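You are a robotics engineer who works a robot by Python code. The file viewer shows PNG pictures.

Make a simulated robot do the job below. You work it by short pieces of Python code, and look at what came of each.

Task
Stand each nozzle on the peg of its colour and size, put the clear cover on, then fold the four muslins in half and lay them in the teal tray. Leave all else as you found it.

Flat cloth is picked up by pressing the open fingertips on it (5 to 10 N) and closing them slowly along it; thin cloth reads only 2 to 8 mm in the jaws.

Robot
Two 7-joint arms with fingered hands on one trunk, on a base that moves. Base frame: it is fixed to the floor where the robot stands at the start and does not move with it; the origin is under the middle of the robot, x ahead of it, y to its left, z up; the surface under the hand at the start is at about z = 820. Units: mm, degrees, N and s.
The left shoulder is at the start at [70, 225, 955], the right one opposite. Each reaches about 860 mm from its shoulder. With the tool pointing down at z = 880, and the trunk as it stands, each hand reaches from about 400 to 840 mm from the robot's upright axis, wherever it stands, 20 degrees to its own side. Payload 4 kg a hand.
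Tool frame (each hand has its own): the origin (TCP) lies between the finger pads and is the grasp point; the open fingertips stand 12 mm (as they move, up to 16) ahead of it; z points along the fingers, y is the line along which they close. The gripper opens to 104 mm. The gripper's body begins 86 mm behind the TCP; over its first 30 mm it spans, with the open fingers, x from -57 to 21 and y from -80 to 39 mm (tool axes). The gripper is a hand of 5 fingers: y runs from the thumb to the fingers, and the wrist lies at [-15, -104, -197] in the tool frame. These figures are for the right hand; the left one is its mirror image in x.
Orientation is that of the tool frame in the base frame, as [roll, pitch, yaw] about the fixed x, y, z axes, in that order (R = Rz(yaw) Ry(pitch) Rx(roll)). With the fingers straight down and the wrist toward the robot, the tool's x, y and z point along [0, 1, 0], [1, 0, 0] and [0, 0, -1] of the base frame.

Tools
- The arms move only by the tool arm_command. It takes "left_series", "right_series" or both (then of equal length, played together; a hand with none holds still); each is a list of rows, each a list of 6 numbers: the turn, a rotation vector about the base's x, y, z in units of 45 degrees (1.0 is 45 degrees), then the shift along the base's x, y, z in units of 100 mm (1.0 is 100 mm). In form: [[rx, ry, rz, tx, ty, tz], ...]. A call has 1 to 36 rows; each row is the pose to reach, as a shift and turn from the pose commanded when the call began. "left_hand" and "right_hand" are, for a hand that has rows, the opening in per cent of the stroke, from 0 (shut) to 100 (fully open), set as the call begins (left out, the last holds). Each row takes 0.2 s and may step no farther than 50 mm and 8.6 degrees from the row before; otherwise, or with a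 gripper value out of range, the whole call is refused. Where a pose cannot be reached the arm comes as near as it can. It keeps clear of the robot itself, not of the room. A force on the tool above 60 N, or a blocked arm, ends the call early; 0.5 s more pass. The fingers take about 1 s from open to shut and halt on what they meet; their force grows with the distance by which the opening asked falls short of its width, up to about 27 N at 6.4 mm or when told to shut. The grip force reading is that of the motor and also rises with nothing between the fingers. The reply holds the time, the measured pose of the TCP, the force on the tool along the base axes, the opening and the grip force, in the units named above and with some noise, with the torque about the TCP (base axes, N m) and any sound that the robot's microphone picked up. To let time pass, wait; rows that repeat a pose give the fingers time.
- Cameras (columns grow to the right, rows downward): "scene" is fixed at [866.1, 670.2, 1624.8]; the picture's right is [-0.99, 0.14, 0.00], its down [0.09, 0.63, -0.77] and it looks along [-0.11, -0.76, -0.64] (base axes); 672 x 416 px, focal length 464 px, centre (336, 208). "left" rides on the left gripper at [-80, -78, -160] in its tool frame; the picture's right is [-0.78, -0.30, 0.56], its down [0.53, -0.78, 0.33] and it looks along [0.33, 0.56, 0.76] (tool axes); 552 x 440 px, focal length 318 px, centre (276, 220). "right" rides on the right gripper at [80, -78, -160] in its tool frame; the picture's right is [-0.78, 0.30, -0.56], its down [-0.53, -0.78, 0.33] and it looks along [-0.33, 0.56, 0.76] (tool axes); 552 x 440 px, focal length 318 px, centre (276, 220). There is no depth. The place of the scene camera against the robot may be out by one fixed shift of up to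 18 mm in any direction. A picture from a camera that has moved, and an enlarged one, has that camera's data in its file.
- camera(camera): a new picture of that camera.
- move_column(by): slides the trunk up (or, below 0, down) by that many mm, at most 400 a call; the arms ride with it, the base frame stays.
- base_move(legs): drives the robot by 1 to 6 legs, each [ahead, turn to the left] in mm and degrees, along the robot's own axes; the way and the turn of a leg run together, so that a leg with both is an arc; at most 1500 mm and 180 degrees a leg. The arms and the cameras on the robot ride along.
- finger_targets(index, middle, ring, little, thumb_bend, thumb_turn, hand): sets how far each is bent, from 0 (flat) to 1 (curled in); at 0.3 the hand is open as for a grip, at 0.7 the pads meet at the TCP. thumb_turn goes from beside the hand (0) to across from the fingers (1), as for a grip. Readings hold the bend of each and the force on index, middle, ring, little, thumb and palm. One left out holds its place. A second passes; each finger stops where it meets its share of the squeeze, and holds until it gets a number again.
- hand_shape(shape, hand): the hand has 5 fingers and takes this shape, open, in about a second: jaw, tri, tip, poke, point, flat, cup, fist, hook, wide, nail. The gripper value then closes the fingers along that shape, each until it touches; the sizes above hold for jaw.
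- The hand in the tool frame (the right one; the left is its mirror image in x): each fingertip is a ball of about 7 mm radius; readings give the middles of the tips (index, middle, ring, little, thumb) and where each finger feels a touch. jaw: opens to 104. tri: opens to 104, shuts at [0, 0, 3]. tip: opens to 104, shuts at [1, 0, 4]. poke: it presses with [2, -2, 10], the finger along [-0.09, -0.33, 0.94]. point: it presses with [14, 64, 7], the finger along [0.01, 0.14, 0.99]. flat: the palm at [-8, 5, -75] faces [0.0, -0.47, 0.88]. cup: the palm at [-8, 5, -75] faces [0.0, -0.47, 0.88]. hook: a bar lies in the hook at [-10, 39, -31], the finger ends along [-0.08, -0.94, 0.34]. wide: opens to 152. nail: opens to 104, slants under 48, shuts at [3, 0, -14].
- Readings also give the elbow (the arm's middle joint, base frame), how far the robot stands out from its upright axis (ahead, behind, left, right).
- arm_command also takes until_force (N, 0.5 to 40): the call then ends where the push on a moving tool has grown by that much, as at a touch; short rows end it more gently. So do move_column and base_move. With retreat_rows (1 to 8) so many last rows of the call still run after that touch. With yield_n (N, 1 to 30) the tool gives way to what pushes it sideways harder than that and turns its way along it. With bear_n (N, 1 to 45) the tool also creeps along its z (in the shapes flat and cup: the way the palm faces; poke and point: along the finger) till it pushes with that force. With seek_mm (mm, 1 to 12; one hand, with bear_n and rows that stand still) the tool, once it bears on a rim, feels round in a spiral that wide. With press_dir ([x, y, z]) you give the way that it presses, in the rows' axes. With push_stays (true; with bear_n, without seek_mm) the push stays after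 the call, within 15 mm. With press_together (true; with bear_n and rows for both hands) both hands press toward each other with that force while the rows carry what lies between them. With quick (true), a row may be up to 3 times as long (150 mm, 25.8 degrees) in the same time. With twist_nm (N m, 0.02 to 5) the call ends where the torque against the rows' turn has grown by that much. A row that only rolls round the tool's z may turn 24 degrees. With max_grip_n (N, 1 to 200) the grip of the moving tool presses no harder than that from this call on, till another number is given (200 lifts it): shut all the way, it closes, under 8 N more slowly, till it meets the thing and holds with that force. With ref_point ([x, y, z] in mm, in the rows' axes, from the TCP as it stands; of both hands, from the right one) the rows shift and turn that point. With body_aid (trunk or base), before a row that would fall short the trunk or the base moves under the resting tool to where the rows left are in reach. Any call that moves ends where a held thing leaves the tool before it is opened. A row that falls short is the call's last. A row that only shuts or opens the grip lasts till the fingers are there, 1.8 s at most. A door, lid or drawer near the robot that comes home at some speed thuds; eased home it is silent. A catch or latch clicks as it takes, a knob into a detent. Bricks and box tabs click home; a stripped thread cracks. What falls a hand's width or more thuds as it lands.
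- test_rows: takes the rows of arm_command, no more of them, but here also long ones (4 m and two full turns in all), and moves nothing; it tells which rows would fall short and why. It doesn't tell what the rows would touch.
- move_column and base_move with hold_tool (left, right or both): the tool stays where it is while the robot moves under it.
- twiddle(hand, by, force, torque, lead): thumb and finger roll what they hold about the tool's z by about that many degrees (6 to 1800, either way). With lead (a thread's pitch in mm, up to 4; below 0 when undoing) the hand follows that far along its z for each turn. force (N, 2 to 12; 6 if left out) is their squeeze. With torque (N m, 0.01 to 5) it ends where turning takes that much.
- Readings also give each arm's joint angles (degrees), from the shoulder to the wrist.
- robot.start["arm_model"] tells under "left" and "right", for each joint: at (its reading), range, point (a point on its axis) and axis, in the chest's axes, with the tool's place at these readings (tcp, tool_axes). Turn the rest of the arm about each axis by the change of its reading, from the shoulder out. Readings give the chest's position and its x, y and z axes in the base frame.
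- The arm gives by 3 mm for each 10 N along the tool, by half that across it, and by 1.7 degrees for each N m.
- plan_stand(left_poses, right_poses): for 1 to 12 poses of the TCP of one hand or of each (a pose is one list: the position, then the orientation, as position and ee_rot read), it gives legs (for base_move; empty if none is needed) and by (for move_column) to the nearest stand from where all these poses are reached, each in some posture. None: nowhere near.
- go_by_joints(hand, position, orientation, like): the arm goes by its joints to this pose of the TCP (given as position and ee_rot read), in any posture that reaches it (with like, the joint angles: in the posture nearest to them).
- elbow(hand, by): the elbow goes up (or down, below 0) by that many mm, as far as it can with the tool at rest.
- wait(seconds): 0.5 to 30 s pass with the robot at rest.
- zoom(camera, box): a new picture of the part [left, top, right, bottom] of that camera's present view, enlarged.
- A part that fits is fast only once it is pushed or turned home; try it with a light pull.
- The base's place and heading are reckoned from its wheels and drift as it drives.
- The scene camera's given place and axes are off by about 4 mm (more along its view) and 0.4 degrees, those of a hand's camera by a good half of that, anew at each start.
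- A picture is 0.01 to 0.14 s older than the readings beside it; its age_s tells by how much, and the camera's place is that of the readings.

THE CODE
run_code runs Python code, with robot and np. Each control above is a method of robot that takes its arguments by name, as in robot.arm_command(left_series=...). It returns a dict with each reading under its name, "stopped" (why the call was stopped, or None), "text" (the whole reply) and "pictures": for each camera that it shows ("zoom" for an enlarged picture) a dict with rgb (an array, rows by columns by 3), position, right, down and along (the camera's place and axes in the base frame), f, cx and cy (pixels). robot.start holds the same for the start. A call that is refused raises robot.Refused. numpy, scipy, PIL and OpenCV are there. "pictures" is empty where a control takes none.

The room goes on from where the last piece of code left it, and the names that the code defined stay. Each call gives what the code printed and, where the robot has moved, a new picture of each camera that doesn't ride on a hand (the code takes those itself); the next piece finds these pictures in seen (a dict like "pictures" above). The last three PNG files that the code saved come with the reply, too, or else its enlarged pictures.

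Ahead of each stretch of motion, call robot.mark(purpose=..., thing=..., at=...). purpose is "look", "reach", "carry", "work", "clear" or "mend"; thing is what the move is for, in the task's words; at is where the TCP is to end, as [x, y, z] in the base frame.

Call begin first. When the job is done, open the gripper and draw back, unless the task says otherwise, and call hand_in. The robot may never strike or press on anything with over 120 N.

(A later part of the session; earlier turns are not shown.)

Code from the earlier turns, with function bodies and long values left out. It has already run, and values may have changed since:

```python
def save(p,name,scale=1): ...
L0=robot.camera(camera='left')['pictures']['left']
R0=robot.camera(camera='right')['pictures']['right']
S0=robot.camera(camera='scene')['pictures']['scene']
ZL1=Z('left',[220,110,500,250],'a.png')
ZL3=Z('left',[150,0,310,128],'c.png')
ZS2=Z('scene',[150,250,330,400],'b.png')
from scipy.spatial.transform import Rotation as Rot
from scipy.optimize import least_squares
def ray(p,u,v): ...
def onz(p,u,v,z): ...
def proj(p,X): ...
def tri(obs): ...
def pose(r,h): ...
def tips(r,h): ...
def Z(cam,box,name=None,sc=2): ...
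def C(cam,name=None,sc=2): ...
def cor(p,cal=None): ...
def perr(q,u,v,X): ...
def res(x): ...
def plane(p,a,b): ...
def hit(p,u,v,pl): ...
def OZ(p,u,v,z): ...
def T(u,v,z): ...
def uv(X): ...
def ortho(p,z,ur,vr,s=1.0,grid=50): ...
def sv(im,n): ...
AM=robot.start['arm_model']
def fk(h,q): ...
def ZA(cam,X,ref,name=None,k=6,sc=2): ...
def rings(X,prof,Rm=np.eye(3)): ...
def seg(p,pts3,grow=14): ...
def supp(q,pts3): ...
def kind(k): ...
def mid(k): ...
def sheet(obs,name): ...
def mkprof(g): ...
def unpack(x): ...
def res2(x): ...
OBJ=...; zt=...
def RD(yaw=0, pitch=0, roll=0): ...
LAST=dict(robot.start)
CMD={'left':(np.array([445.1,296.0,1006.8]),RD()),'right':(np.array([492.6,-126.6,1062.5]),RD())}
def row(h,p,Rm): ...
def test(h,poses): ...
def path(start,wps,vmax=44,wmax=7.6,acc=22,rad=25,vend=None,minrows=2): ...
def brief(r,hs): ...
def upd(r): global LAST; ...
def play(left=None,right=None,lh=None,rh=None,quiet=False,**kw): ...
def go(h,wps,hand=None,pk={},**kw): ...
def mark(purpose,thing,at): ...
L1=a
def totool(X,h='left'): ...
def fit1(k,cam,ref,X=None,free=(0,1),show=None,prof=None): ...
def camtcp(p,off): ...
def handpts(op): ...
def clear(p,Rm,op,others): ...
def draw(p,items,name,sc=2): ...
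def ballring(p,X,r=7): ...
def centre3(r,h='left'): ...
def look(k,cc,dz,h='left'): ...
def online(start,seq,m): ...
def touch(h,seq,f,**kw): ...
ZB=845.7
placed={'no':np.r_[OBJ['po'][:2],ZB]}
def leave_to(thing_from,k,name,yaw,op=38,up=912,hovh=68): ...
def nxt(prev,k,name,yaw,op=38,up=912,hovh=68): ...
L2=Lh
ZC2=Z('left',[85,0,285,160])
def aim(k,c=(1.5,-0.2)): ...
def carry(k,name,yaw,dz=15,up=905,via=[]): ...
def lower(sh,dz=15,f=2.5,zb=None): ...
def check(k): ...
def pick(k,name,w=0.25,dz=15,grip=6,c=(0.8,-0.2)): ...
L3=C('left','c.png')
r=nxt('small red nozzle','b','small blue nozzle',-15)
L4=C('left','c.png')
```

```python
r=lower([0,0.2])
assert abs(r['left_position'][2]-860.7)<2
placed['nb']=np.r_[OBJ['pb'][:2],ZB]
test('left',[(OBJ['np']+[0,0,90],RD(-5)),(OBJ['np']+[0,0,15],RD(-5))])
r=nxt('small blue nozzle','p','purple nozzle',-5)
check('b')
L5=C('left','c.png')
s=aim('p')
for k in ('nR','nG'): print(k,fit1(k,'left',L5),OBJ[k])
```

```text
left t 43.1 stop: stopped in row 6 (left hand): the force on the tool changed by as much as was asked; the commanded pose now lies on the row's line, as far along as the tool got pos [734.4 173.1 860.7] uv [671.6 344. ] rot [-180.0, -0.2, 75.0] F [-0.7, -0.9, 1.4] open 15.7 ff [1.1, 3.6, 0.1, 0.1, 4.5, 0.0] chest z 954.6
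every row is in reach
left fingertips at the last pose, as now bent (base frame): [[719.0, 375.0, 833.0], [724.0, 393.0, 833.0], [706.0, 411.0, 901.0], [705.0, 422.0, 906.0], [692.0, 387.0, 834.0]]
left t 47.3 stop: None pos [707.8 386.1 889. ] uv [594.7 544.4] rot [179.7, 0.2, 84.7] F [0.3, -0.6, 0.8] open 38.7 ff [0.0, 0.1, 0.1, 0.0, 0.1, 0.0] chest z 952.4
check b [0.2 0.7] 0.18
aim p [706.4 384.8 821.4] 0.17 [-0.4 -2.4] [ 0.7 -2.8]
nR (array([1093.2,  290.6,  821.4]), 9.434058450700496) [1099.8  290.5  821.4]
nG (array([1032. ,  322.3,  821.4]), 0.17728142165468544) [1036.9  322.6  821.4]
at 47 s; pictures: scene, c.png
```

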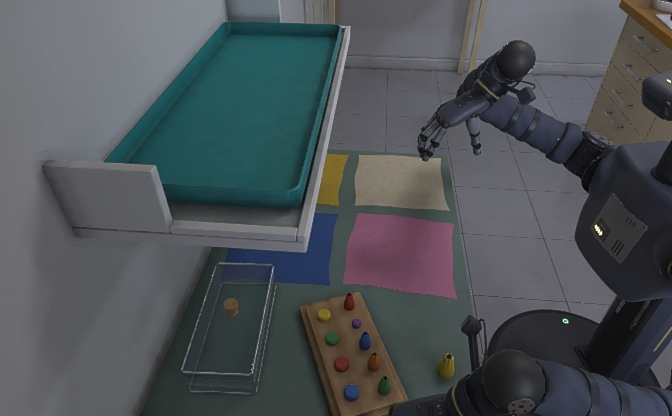

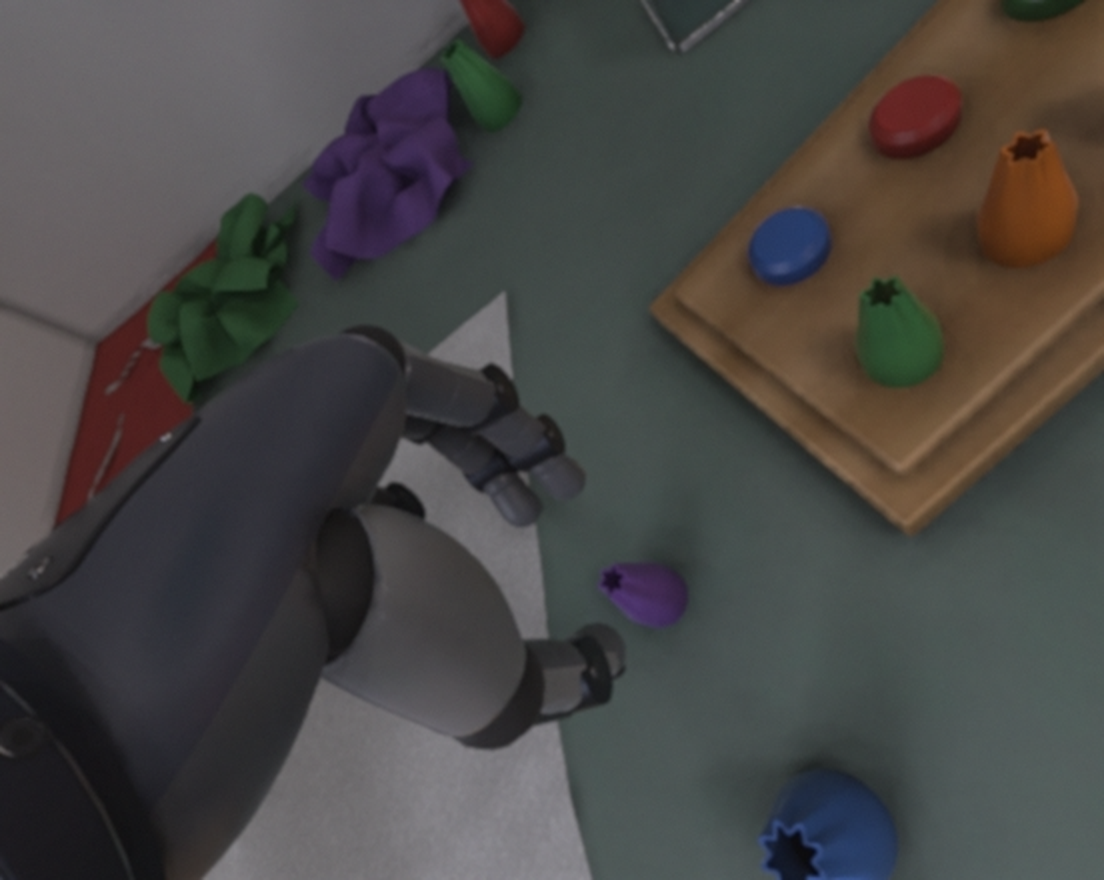

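```python
OBJ['np']=np.array([707.2,384.8,zt])
def pick(k,name,w=0.15,dz=15,grip=6,c=(0.6,-0.2)):
    s1,s2,e=aim(k,c);assert e<0.7 and np.linalg.norm((s1-s2)[:2])<4
    p,Rm=CMD['left'];s0=OBJ['n'+k]-Rm@np.r_[c,0]-p
    s=w*s1+(1-w)*s0;g=np.r_[(p+s)[:2],zt+dz]
    go('left',[(np.r_[g[:2],p[2]-12],Rm),(g,Rm)],pk=dict(vmax=25),quiet=True)
    r=play(left=[CMD['left']],lh=0,max_grip_n=grip);print(centre3(r))
    assert r['left_finger forces'][4]>0.3
    return r
pick('p','purple nozzle')
c=carry('p','purple nozzle',-5,up=914);print(CMD['left'][0])
```

```text
aim p [706.4 384.8 821.4] 0.16 [-0.3 -1.5] [-0.5 -1.9]
left t 50.4 stop: None pos [707.4 385.3 836.2] uv [594.5 543.5] rot [179.7, 0.1, 84.7] F [0.2, 0.9, 0.9] open 13.2 ff [3.2, 2.8, 0.0, 0.0, 5.6, 0.1] chest z 957.6
(array([ 3.2, -1.5]), np.float64(16.776736387732736))
left t 53.0 stop: None pos [743.2 124.6 880.9] uv [691.7 299. ] rot [179.7, 0.1, 84.7] F [-0.2, 0.1, -0.5] open 12.7 ff [3.3, 2.8, 0.0, 0.1, 5.5, 0.0] chest z 955.0
(array([ 3.2, -1.5]), np.float64(16.776736387732736))
base [741.4 129.  865.6] peg [742.5 128.4 856.9]
[743.1 125.8 879.9]
at 53 s; pictures: scene, a.png, b.png
```

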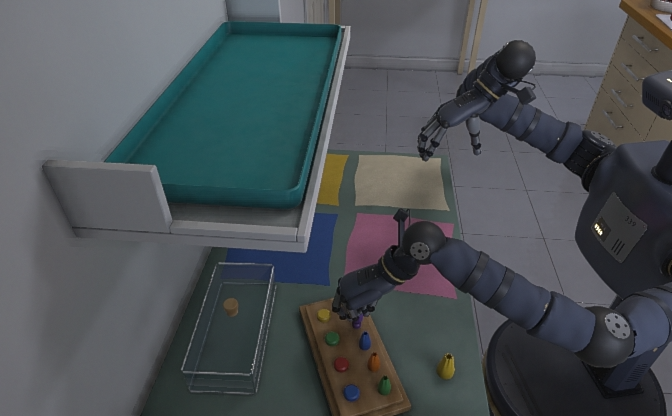

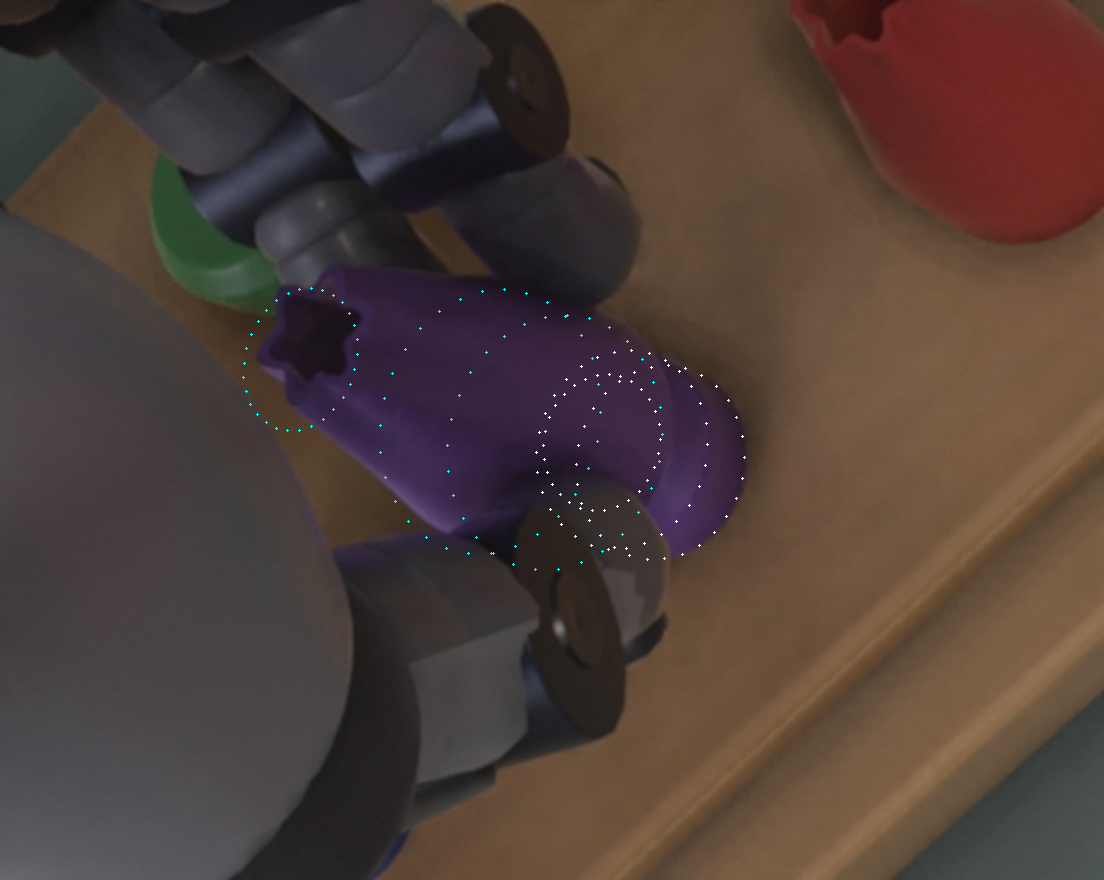

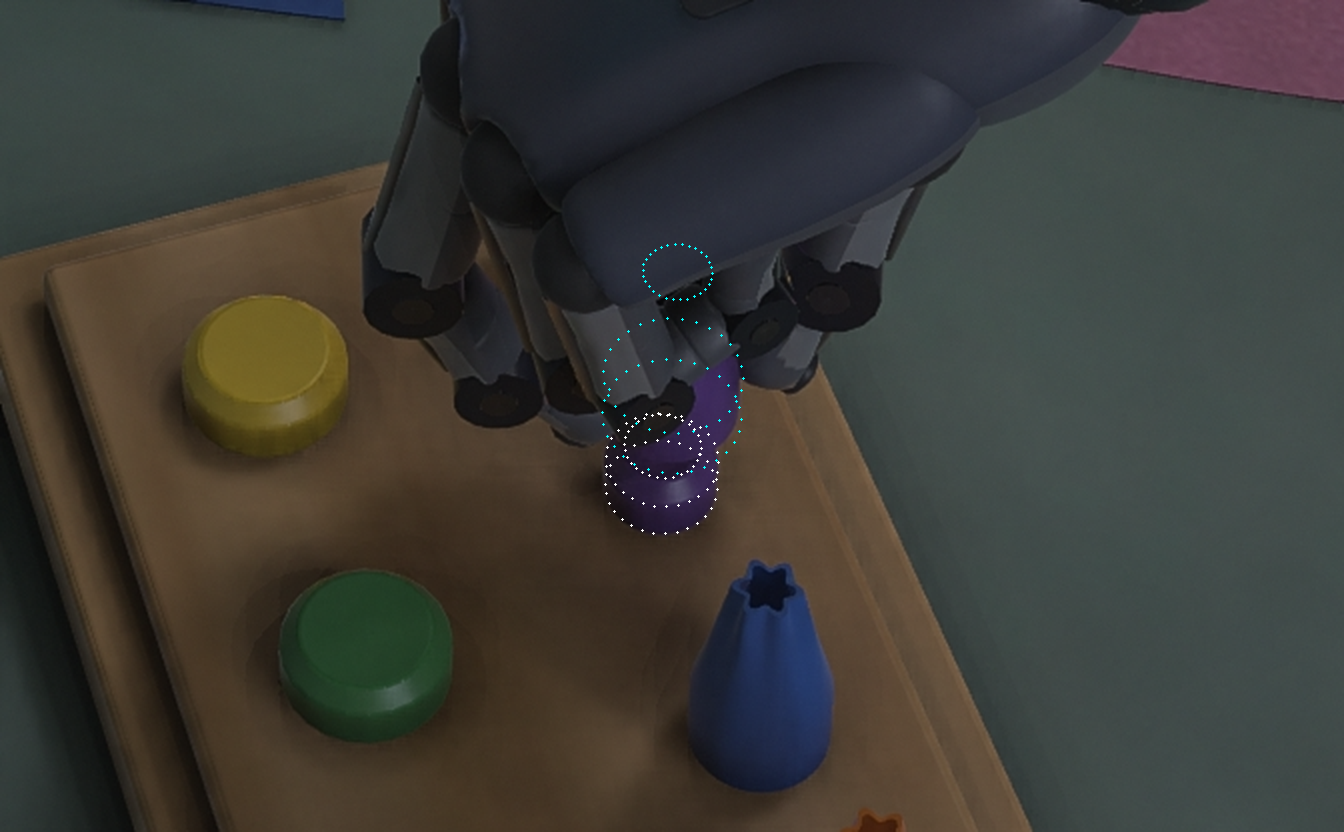

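```python
r=lower([0.3,0.3])
placed['np']=np.r_[OBJ['pp'][:2],ZB]
def ik_all(h,p,Rm,base,cz,n=14,seed=0):
    """solutions over elbow swivel. base=(x,y,heading)"""
    Rb=Rot.from_euler('z',base[2],degrees=True).as_matrix();o=np.array([base[0],base[1],cz])
    pc=Rb.T@(p-o);Rc=Rb.T@Rm;rg=np.array(AM[h]['range']);out=[]
    return pc,Rc,rg,Rb,o
def ik(h,p,Rm,base,cz,q0,w=0.02,iters=60):
    pc,Rc,rg,Rb,o=ik_all(h,p,Rm,base,cz);q=np.array(q0,float);mid=rg.mean(1);hw=(rg[:,1]-rg[:,0])/2
    for i in range(iters):
        t,R_,P,A=fk(h,q);e=np.r_[pc-t,200*Rot.from_matrix(Rc@R_.T).as_rotvec()]
        J=np.vstack([np.cross(A,t-P).T,200*A.T])*np.pi/180
        Jp=J.T@np.linalg.inv(J@J.T+0.05*np.eye(6));dq=Jp@e
        if i<iters-15: dq+=(np.eye(7)-np.linalg.pinv(J)@J)@(-((q-mid)/hw)**5*12*w/0.02)
        q=np.clip(q+dq*min(1,15/max(abs(dq).max(),1e-9)),rg[:,0],rg[:,1])
    t,R_,P,A=fk(h,q);err=np.linalg.norm(np.r_[pc-t,200*Rot.from_matrix(Rc@R_.T).as_rotvec()])
    return q,err,(P@Rb.T+o),np.minimum(q-rg[:,0],rg[:,1]-q)
print(LAST['left_joint angles'])
q,err,P,mg=ik('left',*CMD['left'],(0,0,0),955,LAST['left_joint angles']);print(q,err,P[3],LAST['left_elbow'])
print(np.linalg.norm(P[3]-P[1]),np.linalg.norm(P[5]-P[3]))
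# cover geometry
draw(ZC2,[],'a.png')
```

```text
left t 54.7 stop: None pos [744.2 126.5 858.8] uv [692.2 301.1] rot [179.6, 0.1, 84.7] F [-0.7, 0.0, 1.4] open 12.6 ff [3.3, 2.9, 0.0, 0.0, 6.1, 0.1] chest z 955.0
[92.8, 18.7, -73.7, 55.7, 63.4, -73.4, 31.2]
[ 93.2  18.8 -75.1  55.8  64.3 -73.1  31.9] 1.5381292792200988e-13 [387.6 313.1 978.3] [385.8, 311.6, 973.2]
330.62688489433 310.7005719725575
at 55 s; pictures: scene, a.png
```

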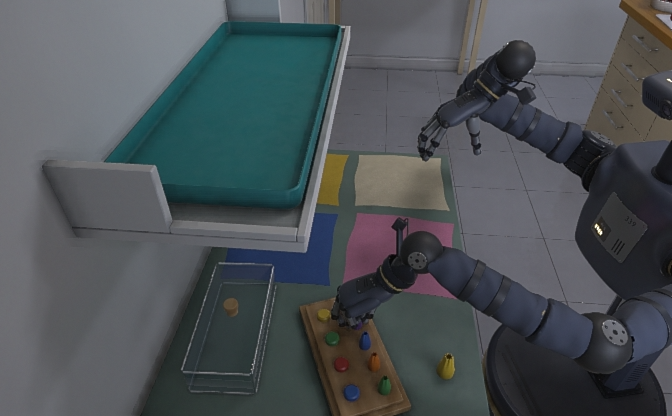

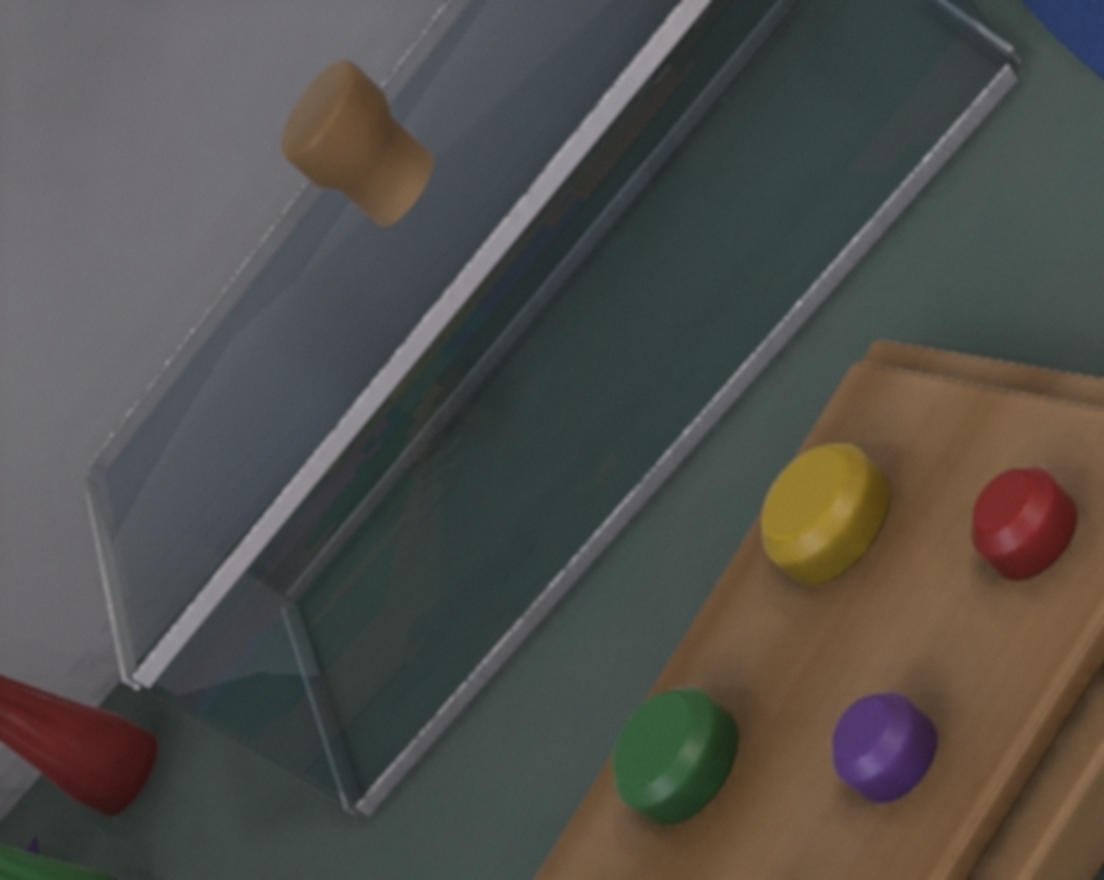

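```python
print('stool foot',uv(OZ(L0,815/2,668/2,0)),uv(OZ(L1,645/2,775/2,0)),uv(OZ(L2,825/2,840/2,0)),uv(OZ(L4,878/2,787/2,0)))
for z in (450,550,650): print('seat corner',z,uv(OZ(L0,555/2,552/2,z)),uv(OZ(L0,590/2,878/2,z)),uv(OZ(L0,300/2,850/2,z)),uv(OZ(L4,555/2,842/2,z)))
print('right leg foot',uv(OZ(R0,320/2,820/2,0)),uv(OZ(R0,430/2,878/2,0)))
for z in (200,250,300): print('base rim',z,OZ(S0,487,350,z),OZ(S0,520,313,z),OZ(S0,500,400,z))
sv(ortho(L0,0,(-100,1100),(-100,1100),0.7,100),'a.png')
cv={'NLb':[(ZC2,358/2,813/2),(ZS2,757/2,797/2),(ZL3,443,149),(L5,677/2,51/2)],
'NLt':[(ZC2,136/2,684/2),(ZS2,734/2,685/2),(ZL3,371,52)],
'FLt':[(ZC2,88/2,474/2),(ZS2,348/2,674/2)],
'NRb':[(ZC2,1019/2,68/2),(ZS2,873/2,193/2),(R0,441/2,149/2)],
'knobtop':[(ZC2,316/2,104/2),(ZS2,620/2,297/2)],
'knobbase':[(ZC2,403/2,187/2),(ZS2,631/2,344/2)]}
CV={}
for k,o in cv.items():
    X,e=tri([(cor(p),u,v) for p,u,v in o]);CV[k]=X;print(k,X,uv(X),e)
for k,a in dict(FRt=(545,72),NRt=(857,81),FLt=(348,674),NLt=(734,685)).items(): CV[k]=OZ(ZS2,a[0]/2,a[1]/2,CV['NLt'][2]);print(k,CV[k],uv(CV[k]))
```

```text
stool foot [413.8 541.8   0. ] [367.9 667.5   0. ] [407.2 541.3   0. ] [411.1 541.7   0. ]
seat corner 450 [571.8 739.9 450. ] [200.5 740.9 450. ] [ 244.  1239.4  450. ] [470.9 756.8 450. ]
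seat corner 550 [534.7 678.  550. ] [215.3 678.9 550. ] [ 252.8 1107.6  550. ] [463.1 688.4 550. ]
seat corner 650 [497.6 616.1 650. ] [230.2 616.8 650. ] [261.6 975.9 650. ] [455.2 620.  650. ]
right leg foot [ 485.  -324.6    0. ] [ 517.3 -550.7    0. ]
base rim 200 [ 211.6 -162.1  200. ] [  27.3 -294.6  200. ] [242.3  17.2 200. ]
base rim 250 [ 234.6 -132.4  250. ] [  56.8 -260.3  250. ] [264.1  40.6 250. ]
base rim 300 [ 257.6 -102.8  300. ] [  86.3 -225.9  300. ] [286.   63.9 300. ]
NLb [946.7 231.3 822.3] [863.7 451.4 822.3] [1.2, 0.2, 1.5, 0.5]
NLt [945.9 231.  886.9] [863.1 450.9 886.9] [1.8, 1.3, 1.2]
FLt [1064.8  209.1  886.9] [983.7 458.1 886.9] [1.1, 1.1]
NRb [896.7 -18.1 823.3] [874.9 197.2 823.3] [1.9, 1.4, 1.0]
knobtop [980.6  94.3 913.5] [929.5 326.4 913.5] [0.8, 0.8]
knobbase [980.5  94.8 888.5] [929.2 326.9 888.5] [0.8, 0.8]
FRt [1017.1  -44.4  886.9] [998.1 200.5 886.9]
NRt [897.4 -21.6 886.9] [876.5 194.  886.9]
FLt [1065.2  207.9  886.9] [984.4 457.  886.9]
NLt [946.2 229.5 886.9] [863.7 449.5 886.9]
at 55 s; pictures: a.png
```

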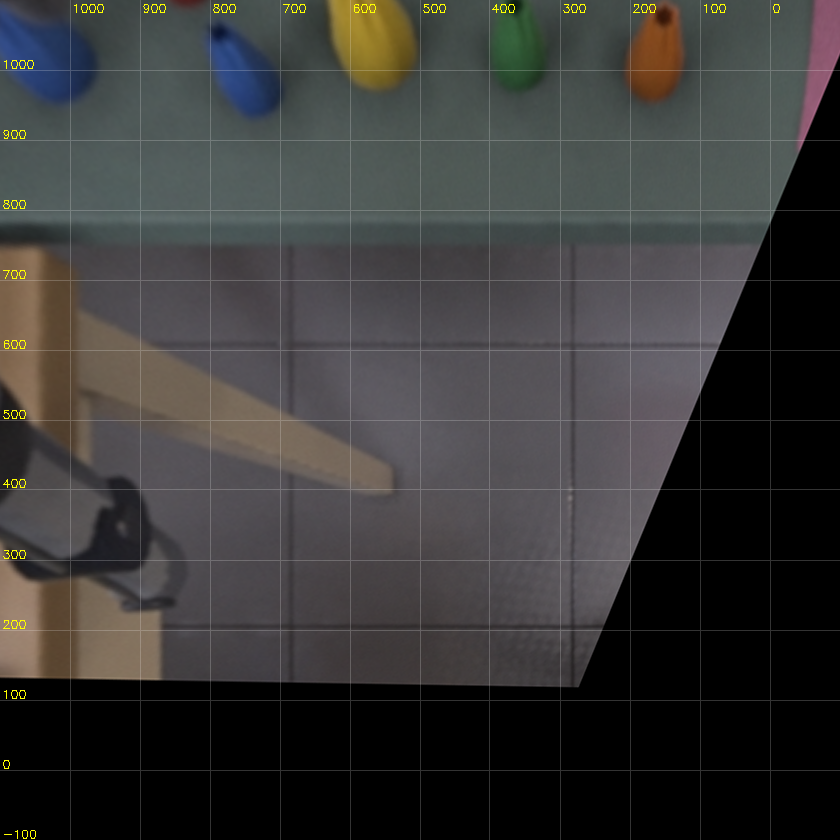

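```python
def swivel_ok(h,p,Rm,base,cz):
    sg=1 if h=='left' else -1
    Rb=Rot.from_euler('z',base[2],degrees=True).as_matrix();o=np.array([base[0],base[1],cz])
    w=p+Rm@np.array([15*sg,-104,-197]);sh=o+Rb@np.array([70,225*sg,0]);return np.linalg.norm(w-sh)
KN=np.array([980.6,94.5,900])
tasks={'Ypick':(OBJ['nY']+[0,0,15],(-30,-15,0)),'Bpick':(OBJ['nB']+[0,0,15],(-30,-15,0)),'Ypeg':(OBJ['pY']+[0,0,4],(-15,0)),'Bpeg':(OBJ['pB']+[0,0,4],(-15,0)),
       'G':(OBJ['nG']+[0,0,15],(-15,0,10)),'R':(OBJ['nR']+[0,0,15],(-15,0)),'knob':(KN,(-15,))}
q0=[95,35,-70,90,65,-90,60]
import itertools,time
t0=time.time()
for u,v,hd,cz in itertools.product((140,180,220),(100,190),(-14,-30,-45),(1000,1100)):
    b=T(u,v,0);base=(b[0],b[1],hd)
    d=swivel_ok('left',OBJ['nR']+[0,0,15],RD(-14),base,cz)
    if d>625: continue
    out=[]
    for k,(X,ys) in tasks.items():
        best=-99
        for y in ys:
            q,err,P,mg=ik('left',X,RD(y),base,cz,q0,iters=40)
            best=max(best,mg.min() if err<1 else -err)
        out.append(f'{k} {best:.0f}')
    print(u,v,hd,cz,round(d),*out)
print(time.time()-t0)
```

```text
140 190 -45 1000 617 Ypick -99 Bpick -48 Ypeg 22 Bpeg 13 G 55 R 42 knob 36
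140 190 -45 1100 620 Ypick -99 Bpick -27 Ypeg 22 Bpeg 12 G 62 R 41 knob 48
180 100 -45 1000 619 Ypick -62 Bpick -80 Ypeg 14 Bpeg 13 G 52 R 43 knob 38
180 100 -45 1100 622 Ypick -65 Bpick -98 Ypeg 13 Bpeg 14 G 53 R 42 knob 53
180 190 -30 1000 611 Ypick -99 Bpick -55 Ypeg 25 Bpeg 11 G 51 R 45 knob 37
180 190 -30 1100 613 Ypick -99 Bpick -56 Ypeg 24 Bpeg 11 G 64 R 44 knob 45
180 190 -45 1000 580 Ypick -99 Bpick -69 Ypeg 14 Bpeg 6 G 52 R 54 knob 34
180 190 -45 1100 583 Ypick -99 Bpick -48 Ypeg 14 Bpeg 5 G 56 R 59 knob 46
220 100 -30 1000 606 Ypick -99 Bpick -37 Ypeg 14 Bpeg 12 G 53 R 49 knob 37
220 100 -30 1100 609 Ypick -99 Bpick -9 Ypeg 14 Bpeg 11 G 65 R 48 knob 47
220 100 -45 1000 585 Ypick -98 Bpick -99 Ypeg 6 Bpeg 7 G 44 R 54 knob 37
220 100 -45 1100 587 Ypick -74 Bpick -99 Ypeg 6 Bpeg 7 G 46 R 58 knob 43
220 190 -14 1000 622 Ypick -99 Bpick -76 Ypeg 30 Bpeg 14 G 49 R 38 knob 39
220 190 -14 1100 625 Ypick -99 Bpick -74 Ypeg 30 Bpeg 13 G 60 R 36 knob 45
220 190 -30 1000 573 Ypick -99 Bpick -61 Ypeg 18 Bpeg 4 G 51 R 51 knob 34
220 190 -30 1100 575 Ypick -99 Bpick -91 Ypeg 17 Bpeg 3 G 64 R 58 knob 42
220 190 -45 1000 543 Ypick -99 Bpick -99 Ypeg 7 Bpeg -7 G 46 R 55 knob 31
220 190 -45 1100 546 Ypick -99 Bpick -37 Ypeg 6 Bpeg -15 G 49 R 60 knob 41
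8.940178632736206
at 55 s; pictures: none, as the robot has not moved
```

```python
for y in (-15,-5,5):
    print(y,clear(np.r_[OBJ['pB'][:2],ZB+16],RD(y),48,placed),clear(np.r_[OBJ['pR'][:2],ZB+16],RD(y),48,{**placed,'nB':np.r_[OBJ['pB'][:2],ZB],'nG':np.r_[OBJ['pG'][:2],ZB]}),swivel_ok('left',OBJ['pB']+[0,0,5],RD(y),(0,0,0),955),swivel_ok('left',OBJ['pB']+[0,0,45],RD(y),(0,0,0),955))
test('left',[(OBJ['nB']+[0,0,90],RD(0)),(OBJ['nB']+[0,0,16],RD(0)),(OBJ['nB']+[0,0,95],RD(0)),(OBJ['pB']+[0,0,48],RD(0)),(OBJ['pB']+[0,0,4],RD(0)),(OBJ['pB']+[0,0,65],RD(0))]);
```

```text
-15 (1.6, 'ng') (-1.5, 'no') 625.6748508668398 633.5434060404082
-5 (-3.7, 'ng') (-1.9, 'no') 617.9016418525351 625.8679312235911
5 (-3.8, 'ng') (3.0, 'no') 613.5699632473091 621.5917696763233
every row is in reach
left fingertips at the last pose, as now bent (base frame): [[788.0, 262.0, 918.0], [792.0, 280.0, 919.0], [773.0, 296.0, 988.0], [772.0, 308.0, 993.0], [761.0, 271.0, 920.0]]
at 55 s; pictures: scene
```

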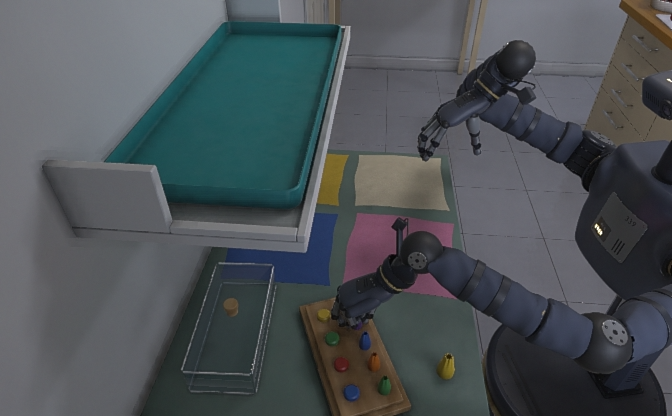

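```python
def handpts(op):
    d=(op-40)/2
    ch=[[(-12,25,-75),(-10,48+d*.5,-35),(-8,38+d*.8,-10),(-7,27+d,4)],[(8,28,-78),(10,52+d*.5,-37),(10,40+d*.8,-8),(9.5,27+d,2.5)],
        [(28,25,-75),(27,25,-29),(26,0,-35),(25,-7,-54)],[(46,20,-78),(43,16,-42),(40,-3,-45),(37,-7,-62)],[(0,-44-d*.35,-47),(0,-31.5-d*.9,-12),(0,-27.7-d,3.3)]]
    return np.array([np.array(a)*(1-t)+np.array(b)*t for c in ch for a,b in zip(c[:-1],c[1:]) for t in np.linspace(0,1,8)])
for y in (-25,-15,-5,5,15):
    print(y,clear(np.r_[OBJ['pB'][:2],ZB+16],RD(y),45,placed),clear(np.r_[OBJ['pR'][:2],ZB+16],RD(y),45,{**placed,'nB':np.r_[OBJ['pB'][:2],ZB],'nG':np.r_[OBJ['pG'][:2],ZB]}))
def nxt(prev,k,name,yaw,op=38,op2=None,up=912,hovh=68):
    n=OBJ['n'+k];Rn=RD(yaw);p,Rc=CMD['left']
    mark('clear',prev,[p[0],p[1],up])
    play(left=[(p,Rc)]+path((p,Rc),[(np.r_[p[:2],up-8],Rc)],vend=20),lh=op,quiet=True)
    mark('reach',name,n+[0,0,15])
    return go('left',[(np.r_[n[:2]*0.8+p[:2]*0.2,up],Rn),(n+[0,0,hovh],Rn)],hand=op2)
r=nxt('purple nozzle','B','large blue nozzle',0,op2=47,hovh=76)
check('p')
L6=C('left','c.png')
s=aim('B')
```

```text
-25 (12.1, 'ng') (10.9, 'no')
-15 (8.6, 'ng') (7.8, 'no')
-5 (5.6, 'ng') (6.8, 'nB')
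5 (5.6, 'ng') (5.2, 'nB')
15 (8.6, 'ng') (2.9, 'nB')
left t 59.1 stop: None pos [619.1 373.  896.2] uv [511.7 510.4] rot [180.0, 0.4, 89.7] F [-0.6, -0.3, -0.5] open 46.4 ff [0.0, 0.1, 0.0, 0.1, 0.0, 0.0] chest z 951.1
check p [0.6 0.5] 0.19
aim B [619.6 372.2 821.4] 0.23 [ 1.3 -2.5] [-0.6 -3.6]
at 59 s; pictures: scene, c.png
```

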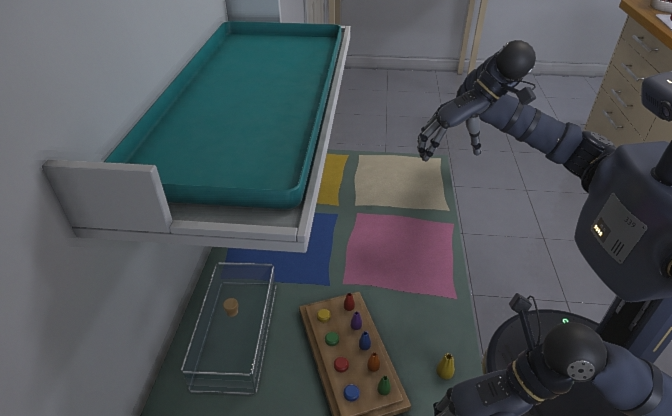

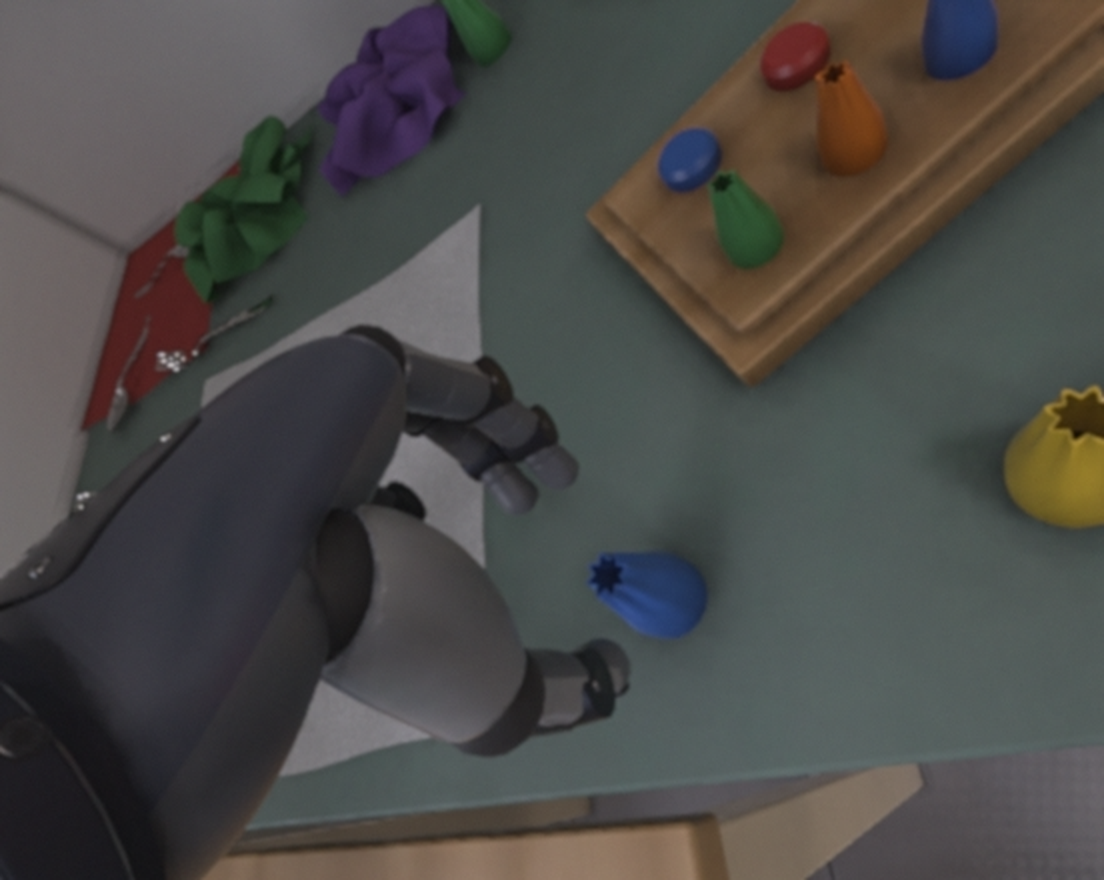

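```python
OBJ['nB']=np.array([619.7,372.0,zt])
pick('B','large blue nozzle',dz=16)
c=carry('B','large blue nozzle',-8,dz=16,up=912);print(CMD['left'][0])
```

```text
aim B [619.6 372.2 821.4] 0.23 [ 1.3 -1.6] [ 0.8 -1.6]
left t 61.7 stop: None pos [620.1 372.4 838.7] uv [512.8 510.1] rot [180.0, 0.3, 89.8] F [-1.0, -0.2, 0.3] open 25.3 ff [0.4, 1.6, 0.0, 0.0, 2.1, 0.1] chest z 951.1
(array([ 1.2, -0.7]), np.float64(21.421409446959736))
left t 64.0 stop: None pos [778.4 269.2 881.2] uv [691.2 447.8] rot [-179.9, -0.1, 82.0] F [-0.2, -0.1, -0.5] open 23.5 ff [1.8, 3.8, 0.0, 0.0, 5.6, 0.0] chest z 956.7
(array([0.3, 0.1]), np.float64(20.366834845590837))
base [776.9 269.9 866.7] peg [777.5 270.1 856.9]
[777.7 268.5 880.9]
at 64 s; pictures: scene, a.png, b.png
```

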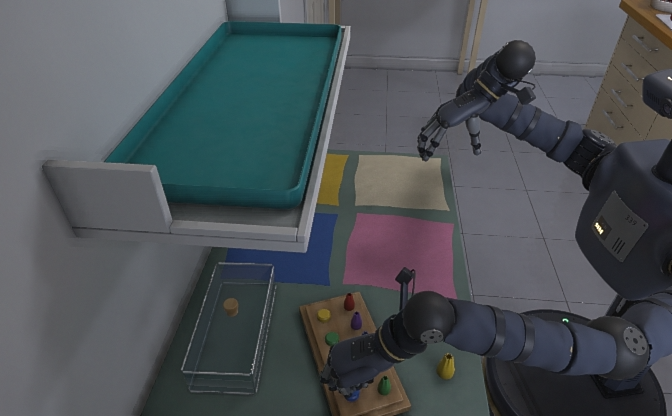

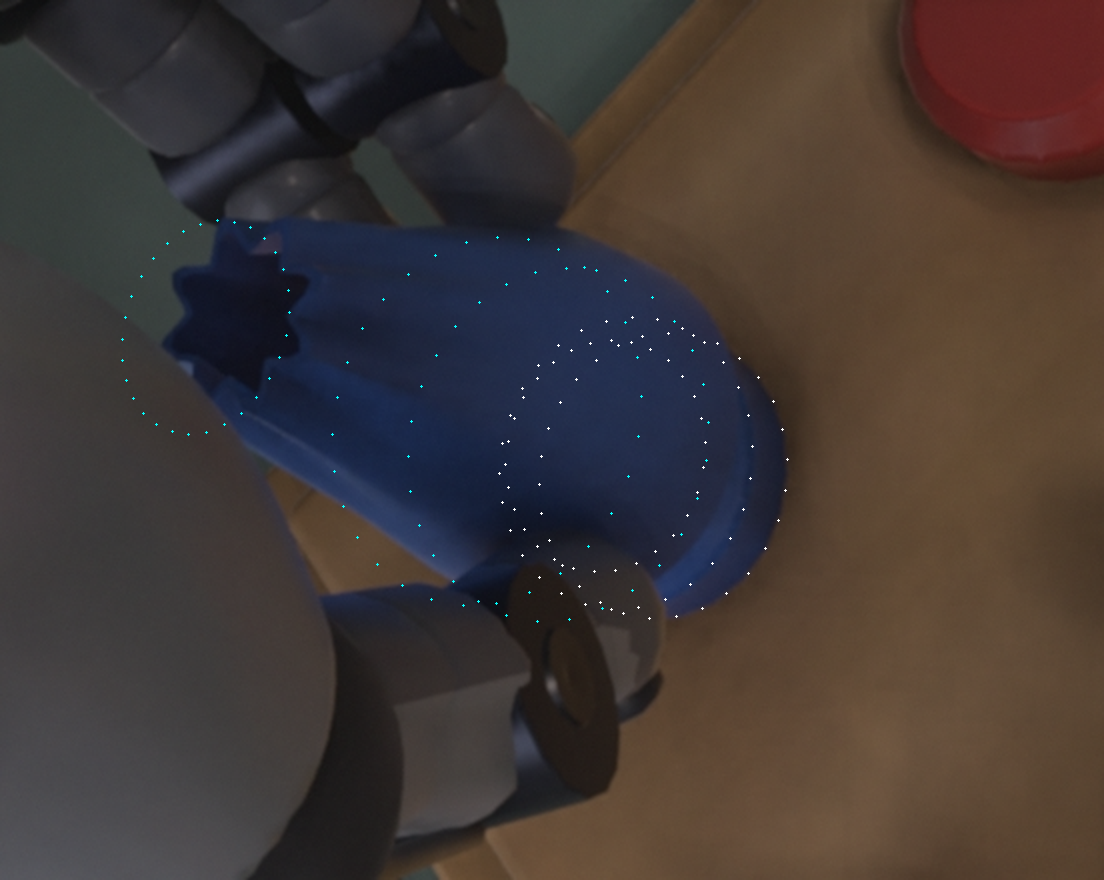

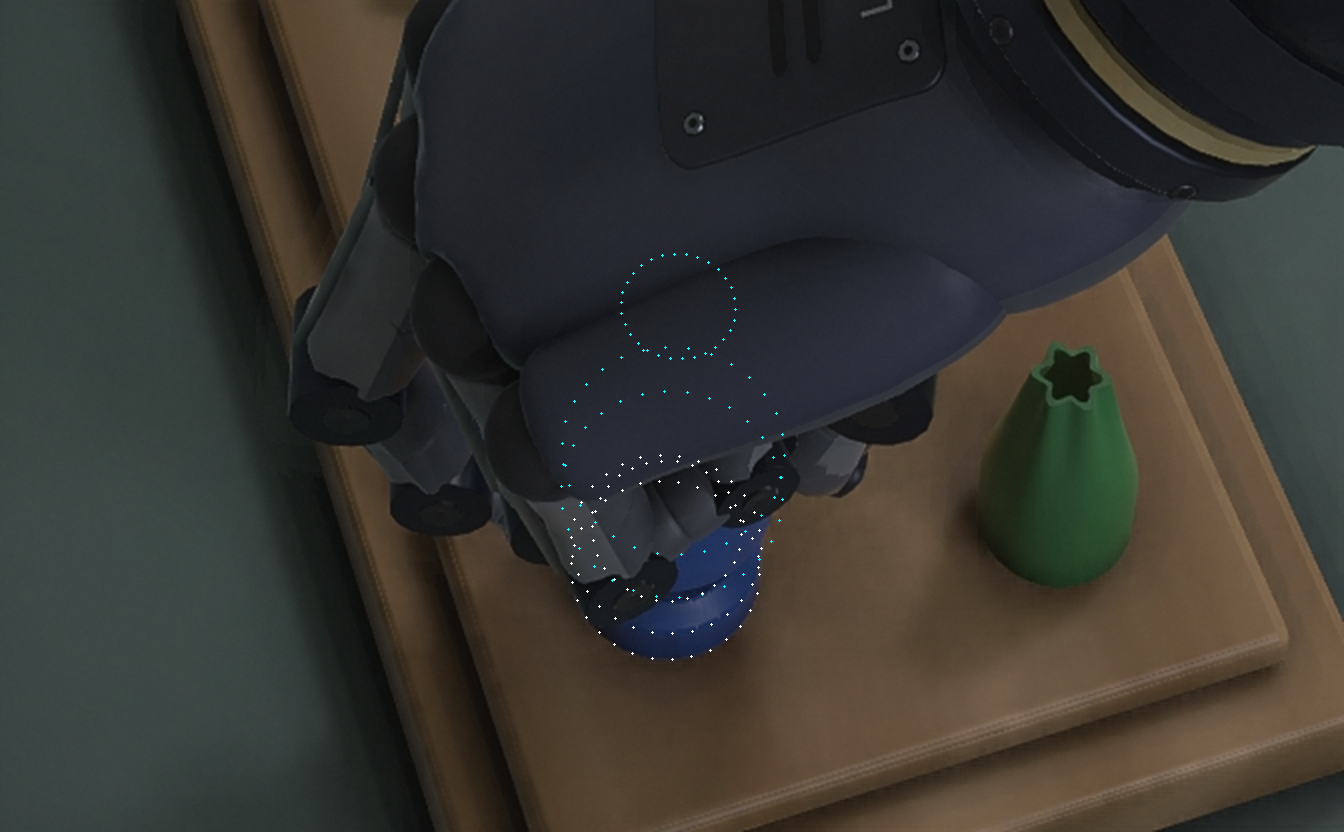

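```python
pL,pS=look('B',c,14.7)
def rimfit(obs,X0,r,zs=1.5):
    def f(X):
        o=[]
        for p,P in obs:
            q=cor(p)
            for u,v in P:
                Y=onz(q,u/2,v/2,X[2]);o.append(np.linalg.norm((Y-X)[:2])-r)
        return np.r_[np.array(o)/0.3,(X[2]-X0[2])/zs]
    s=least_squares(f,X0);print('rim',s.x,np.round(s.fun*0.3,1));return s.x
X=rimfit([(pL,[(738,420),(724,345),(690,293),(722,515),(690,560)]),(pS,[(766,530),(742,568),(702,591)])],np.array([777,270,865.]),15.8)
print(OBJ['pB']-X)
```

```text
base [776.9 269.9 866.7] peg [777.5 270.1 856.9]
rim [777.2 267.8 863.7] [-0.3 -0.2  0.   0.4  0.3 -0.5 -0.1  0.1 -0.3]
[ 0.2  2.3 -6.9]
at 64 s; pictures: a.png, b.png
```

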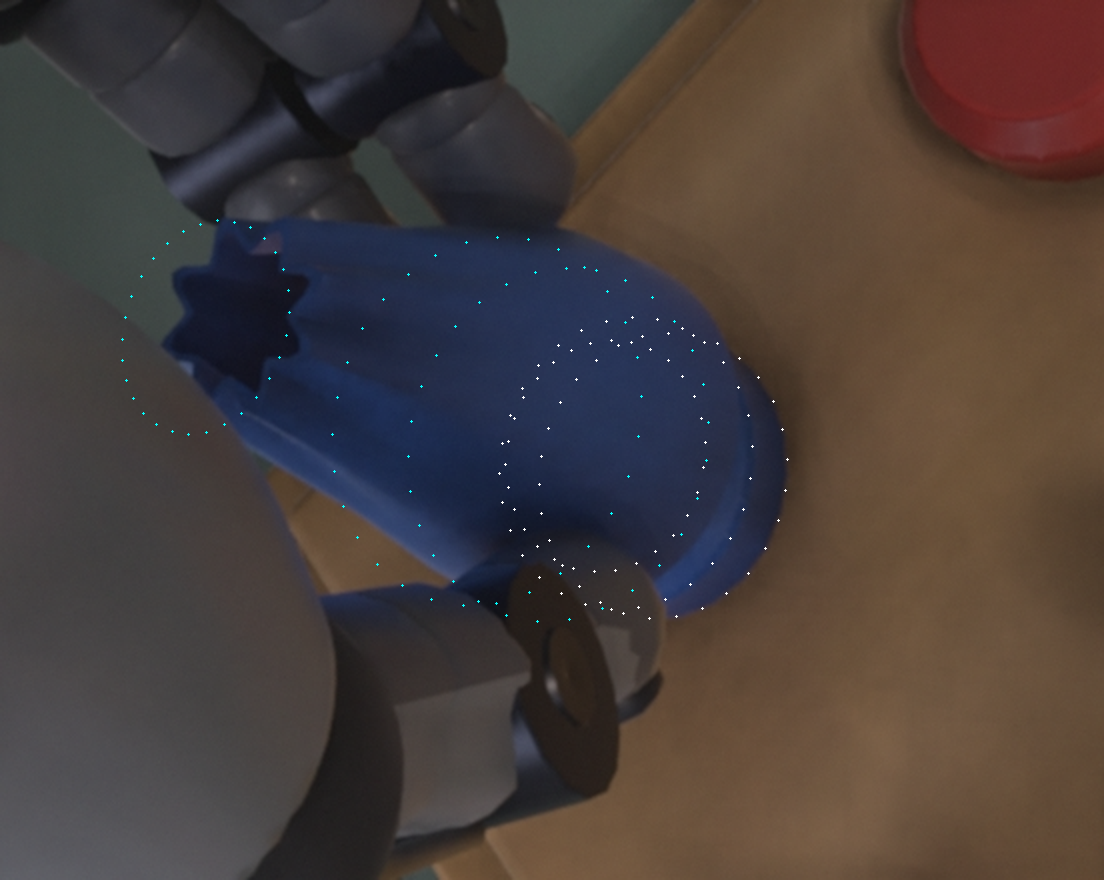

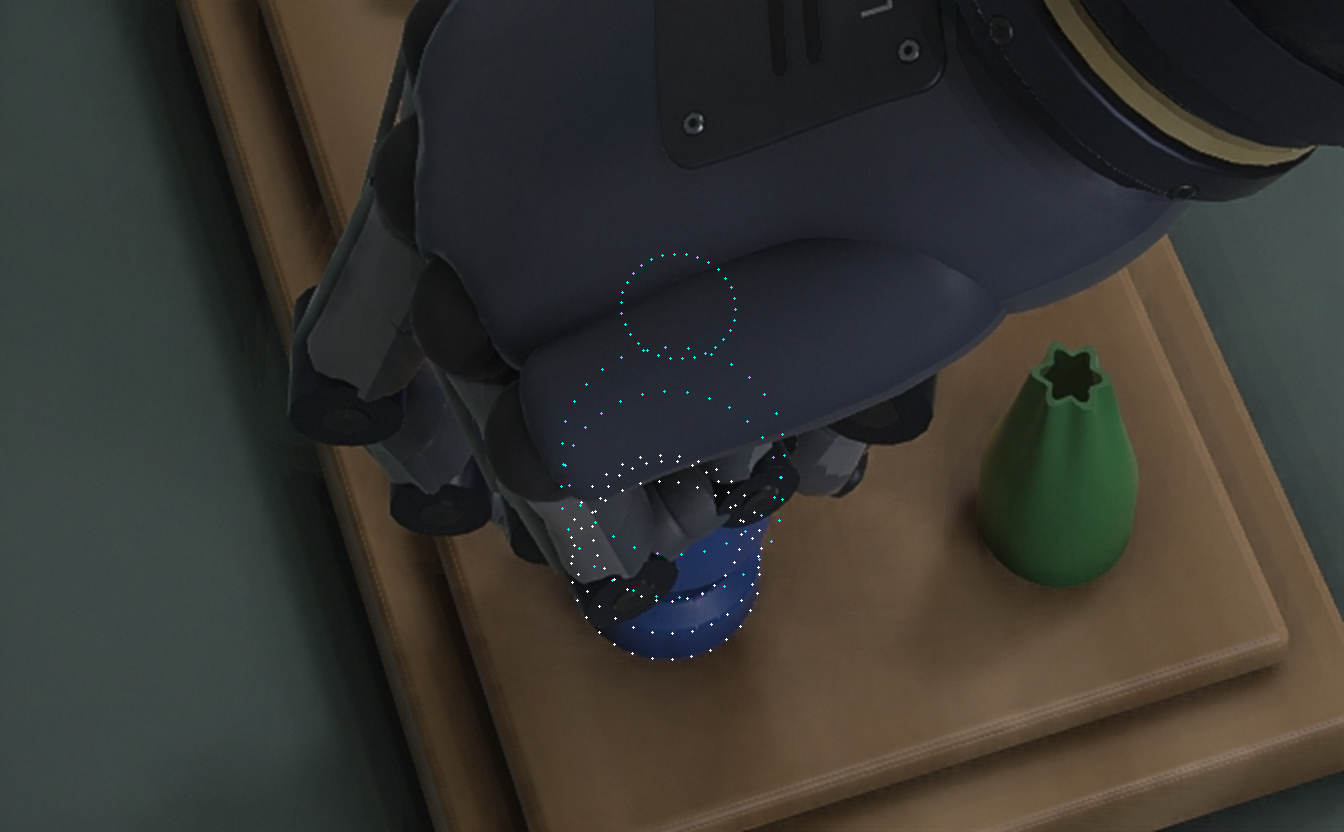

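```python
r=lower([0.2,2.0],dz=17)
assert abs(r['left_position'][2]-862.7)<2.2
placed['nB']=np.r_[OBJ['pB'][:2],ZB]
r=nxt('large blue nozzle','Y','yellow nozzle',-8,op=42,op2=47,up=922,hovh=76)
check('B')
L7=C('left','c.png')
pick('Y','yellow nozzle',dz=15.5)
p=Z('left',[215,205,370,345],'a.png')
```

```text
left t 66.2 stop: stopped in row 6 (left hand): the force on the tool changed by as much as was asked; the commanded pose now lies on the row's line, as far along as the tool got pos [778.2 271.3 862.1] uv [690.6 449.8] rot [-180.0, -0.1, 82.0] F [0.0, 0.6, 1.0] open 23.6 ff [1.8, 4.3, 0.1, 0.0, 6.4, 0.0] chest z 952.2
left t 70.1 stop: None pos [591.7 240.  898.8] uv [517.  374.8] rot [179.8, -0.1, 82.0] F [-0.6, -0.4, -0.1] open 48.2 ff [0.0, 0.0, 0.0, 0.0, 0.0, 0.0] chest z 958.1
check B [-0.5 -0.9] 0.18
aim Y [593.4 239.2 821.4] 0.16 [ 1.  -0.6] [ 1.8 -1.4]
left t 72.8 stop: None pos [594.  238.3 838.3] uv [519.6 373.7] rot [-180.0, -0.1, 81.9] F [-1.9, 0.1, 1.7] open 22.8 ff [1.6, 2.2, 0.0, 0.0, 4.2, 0.1] chest z 958.1
(array([ 0.1, -0.1]), np.float64(20.60066350441843))
at 73 s; pictures: scene, c.png, a.png
```

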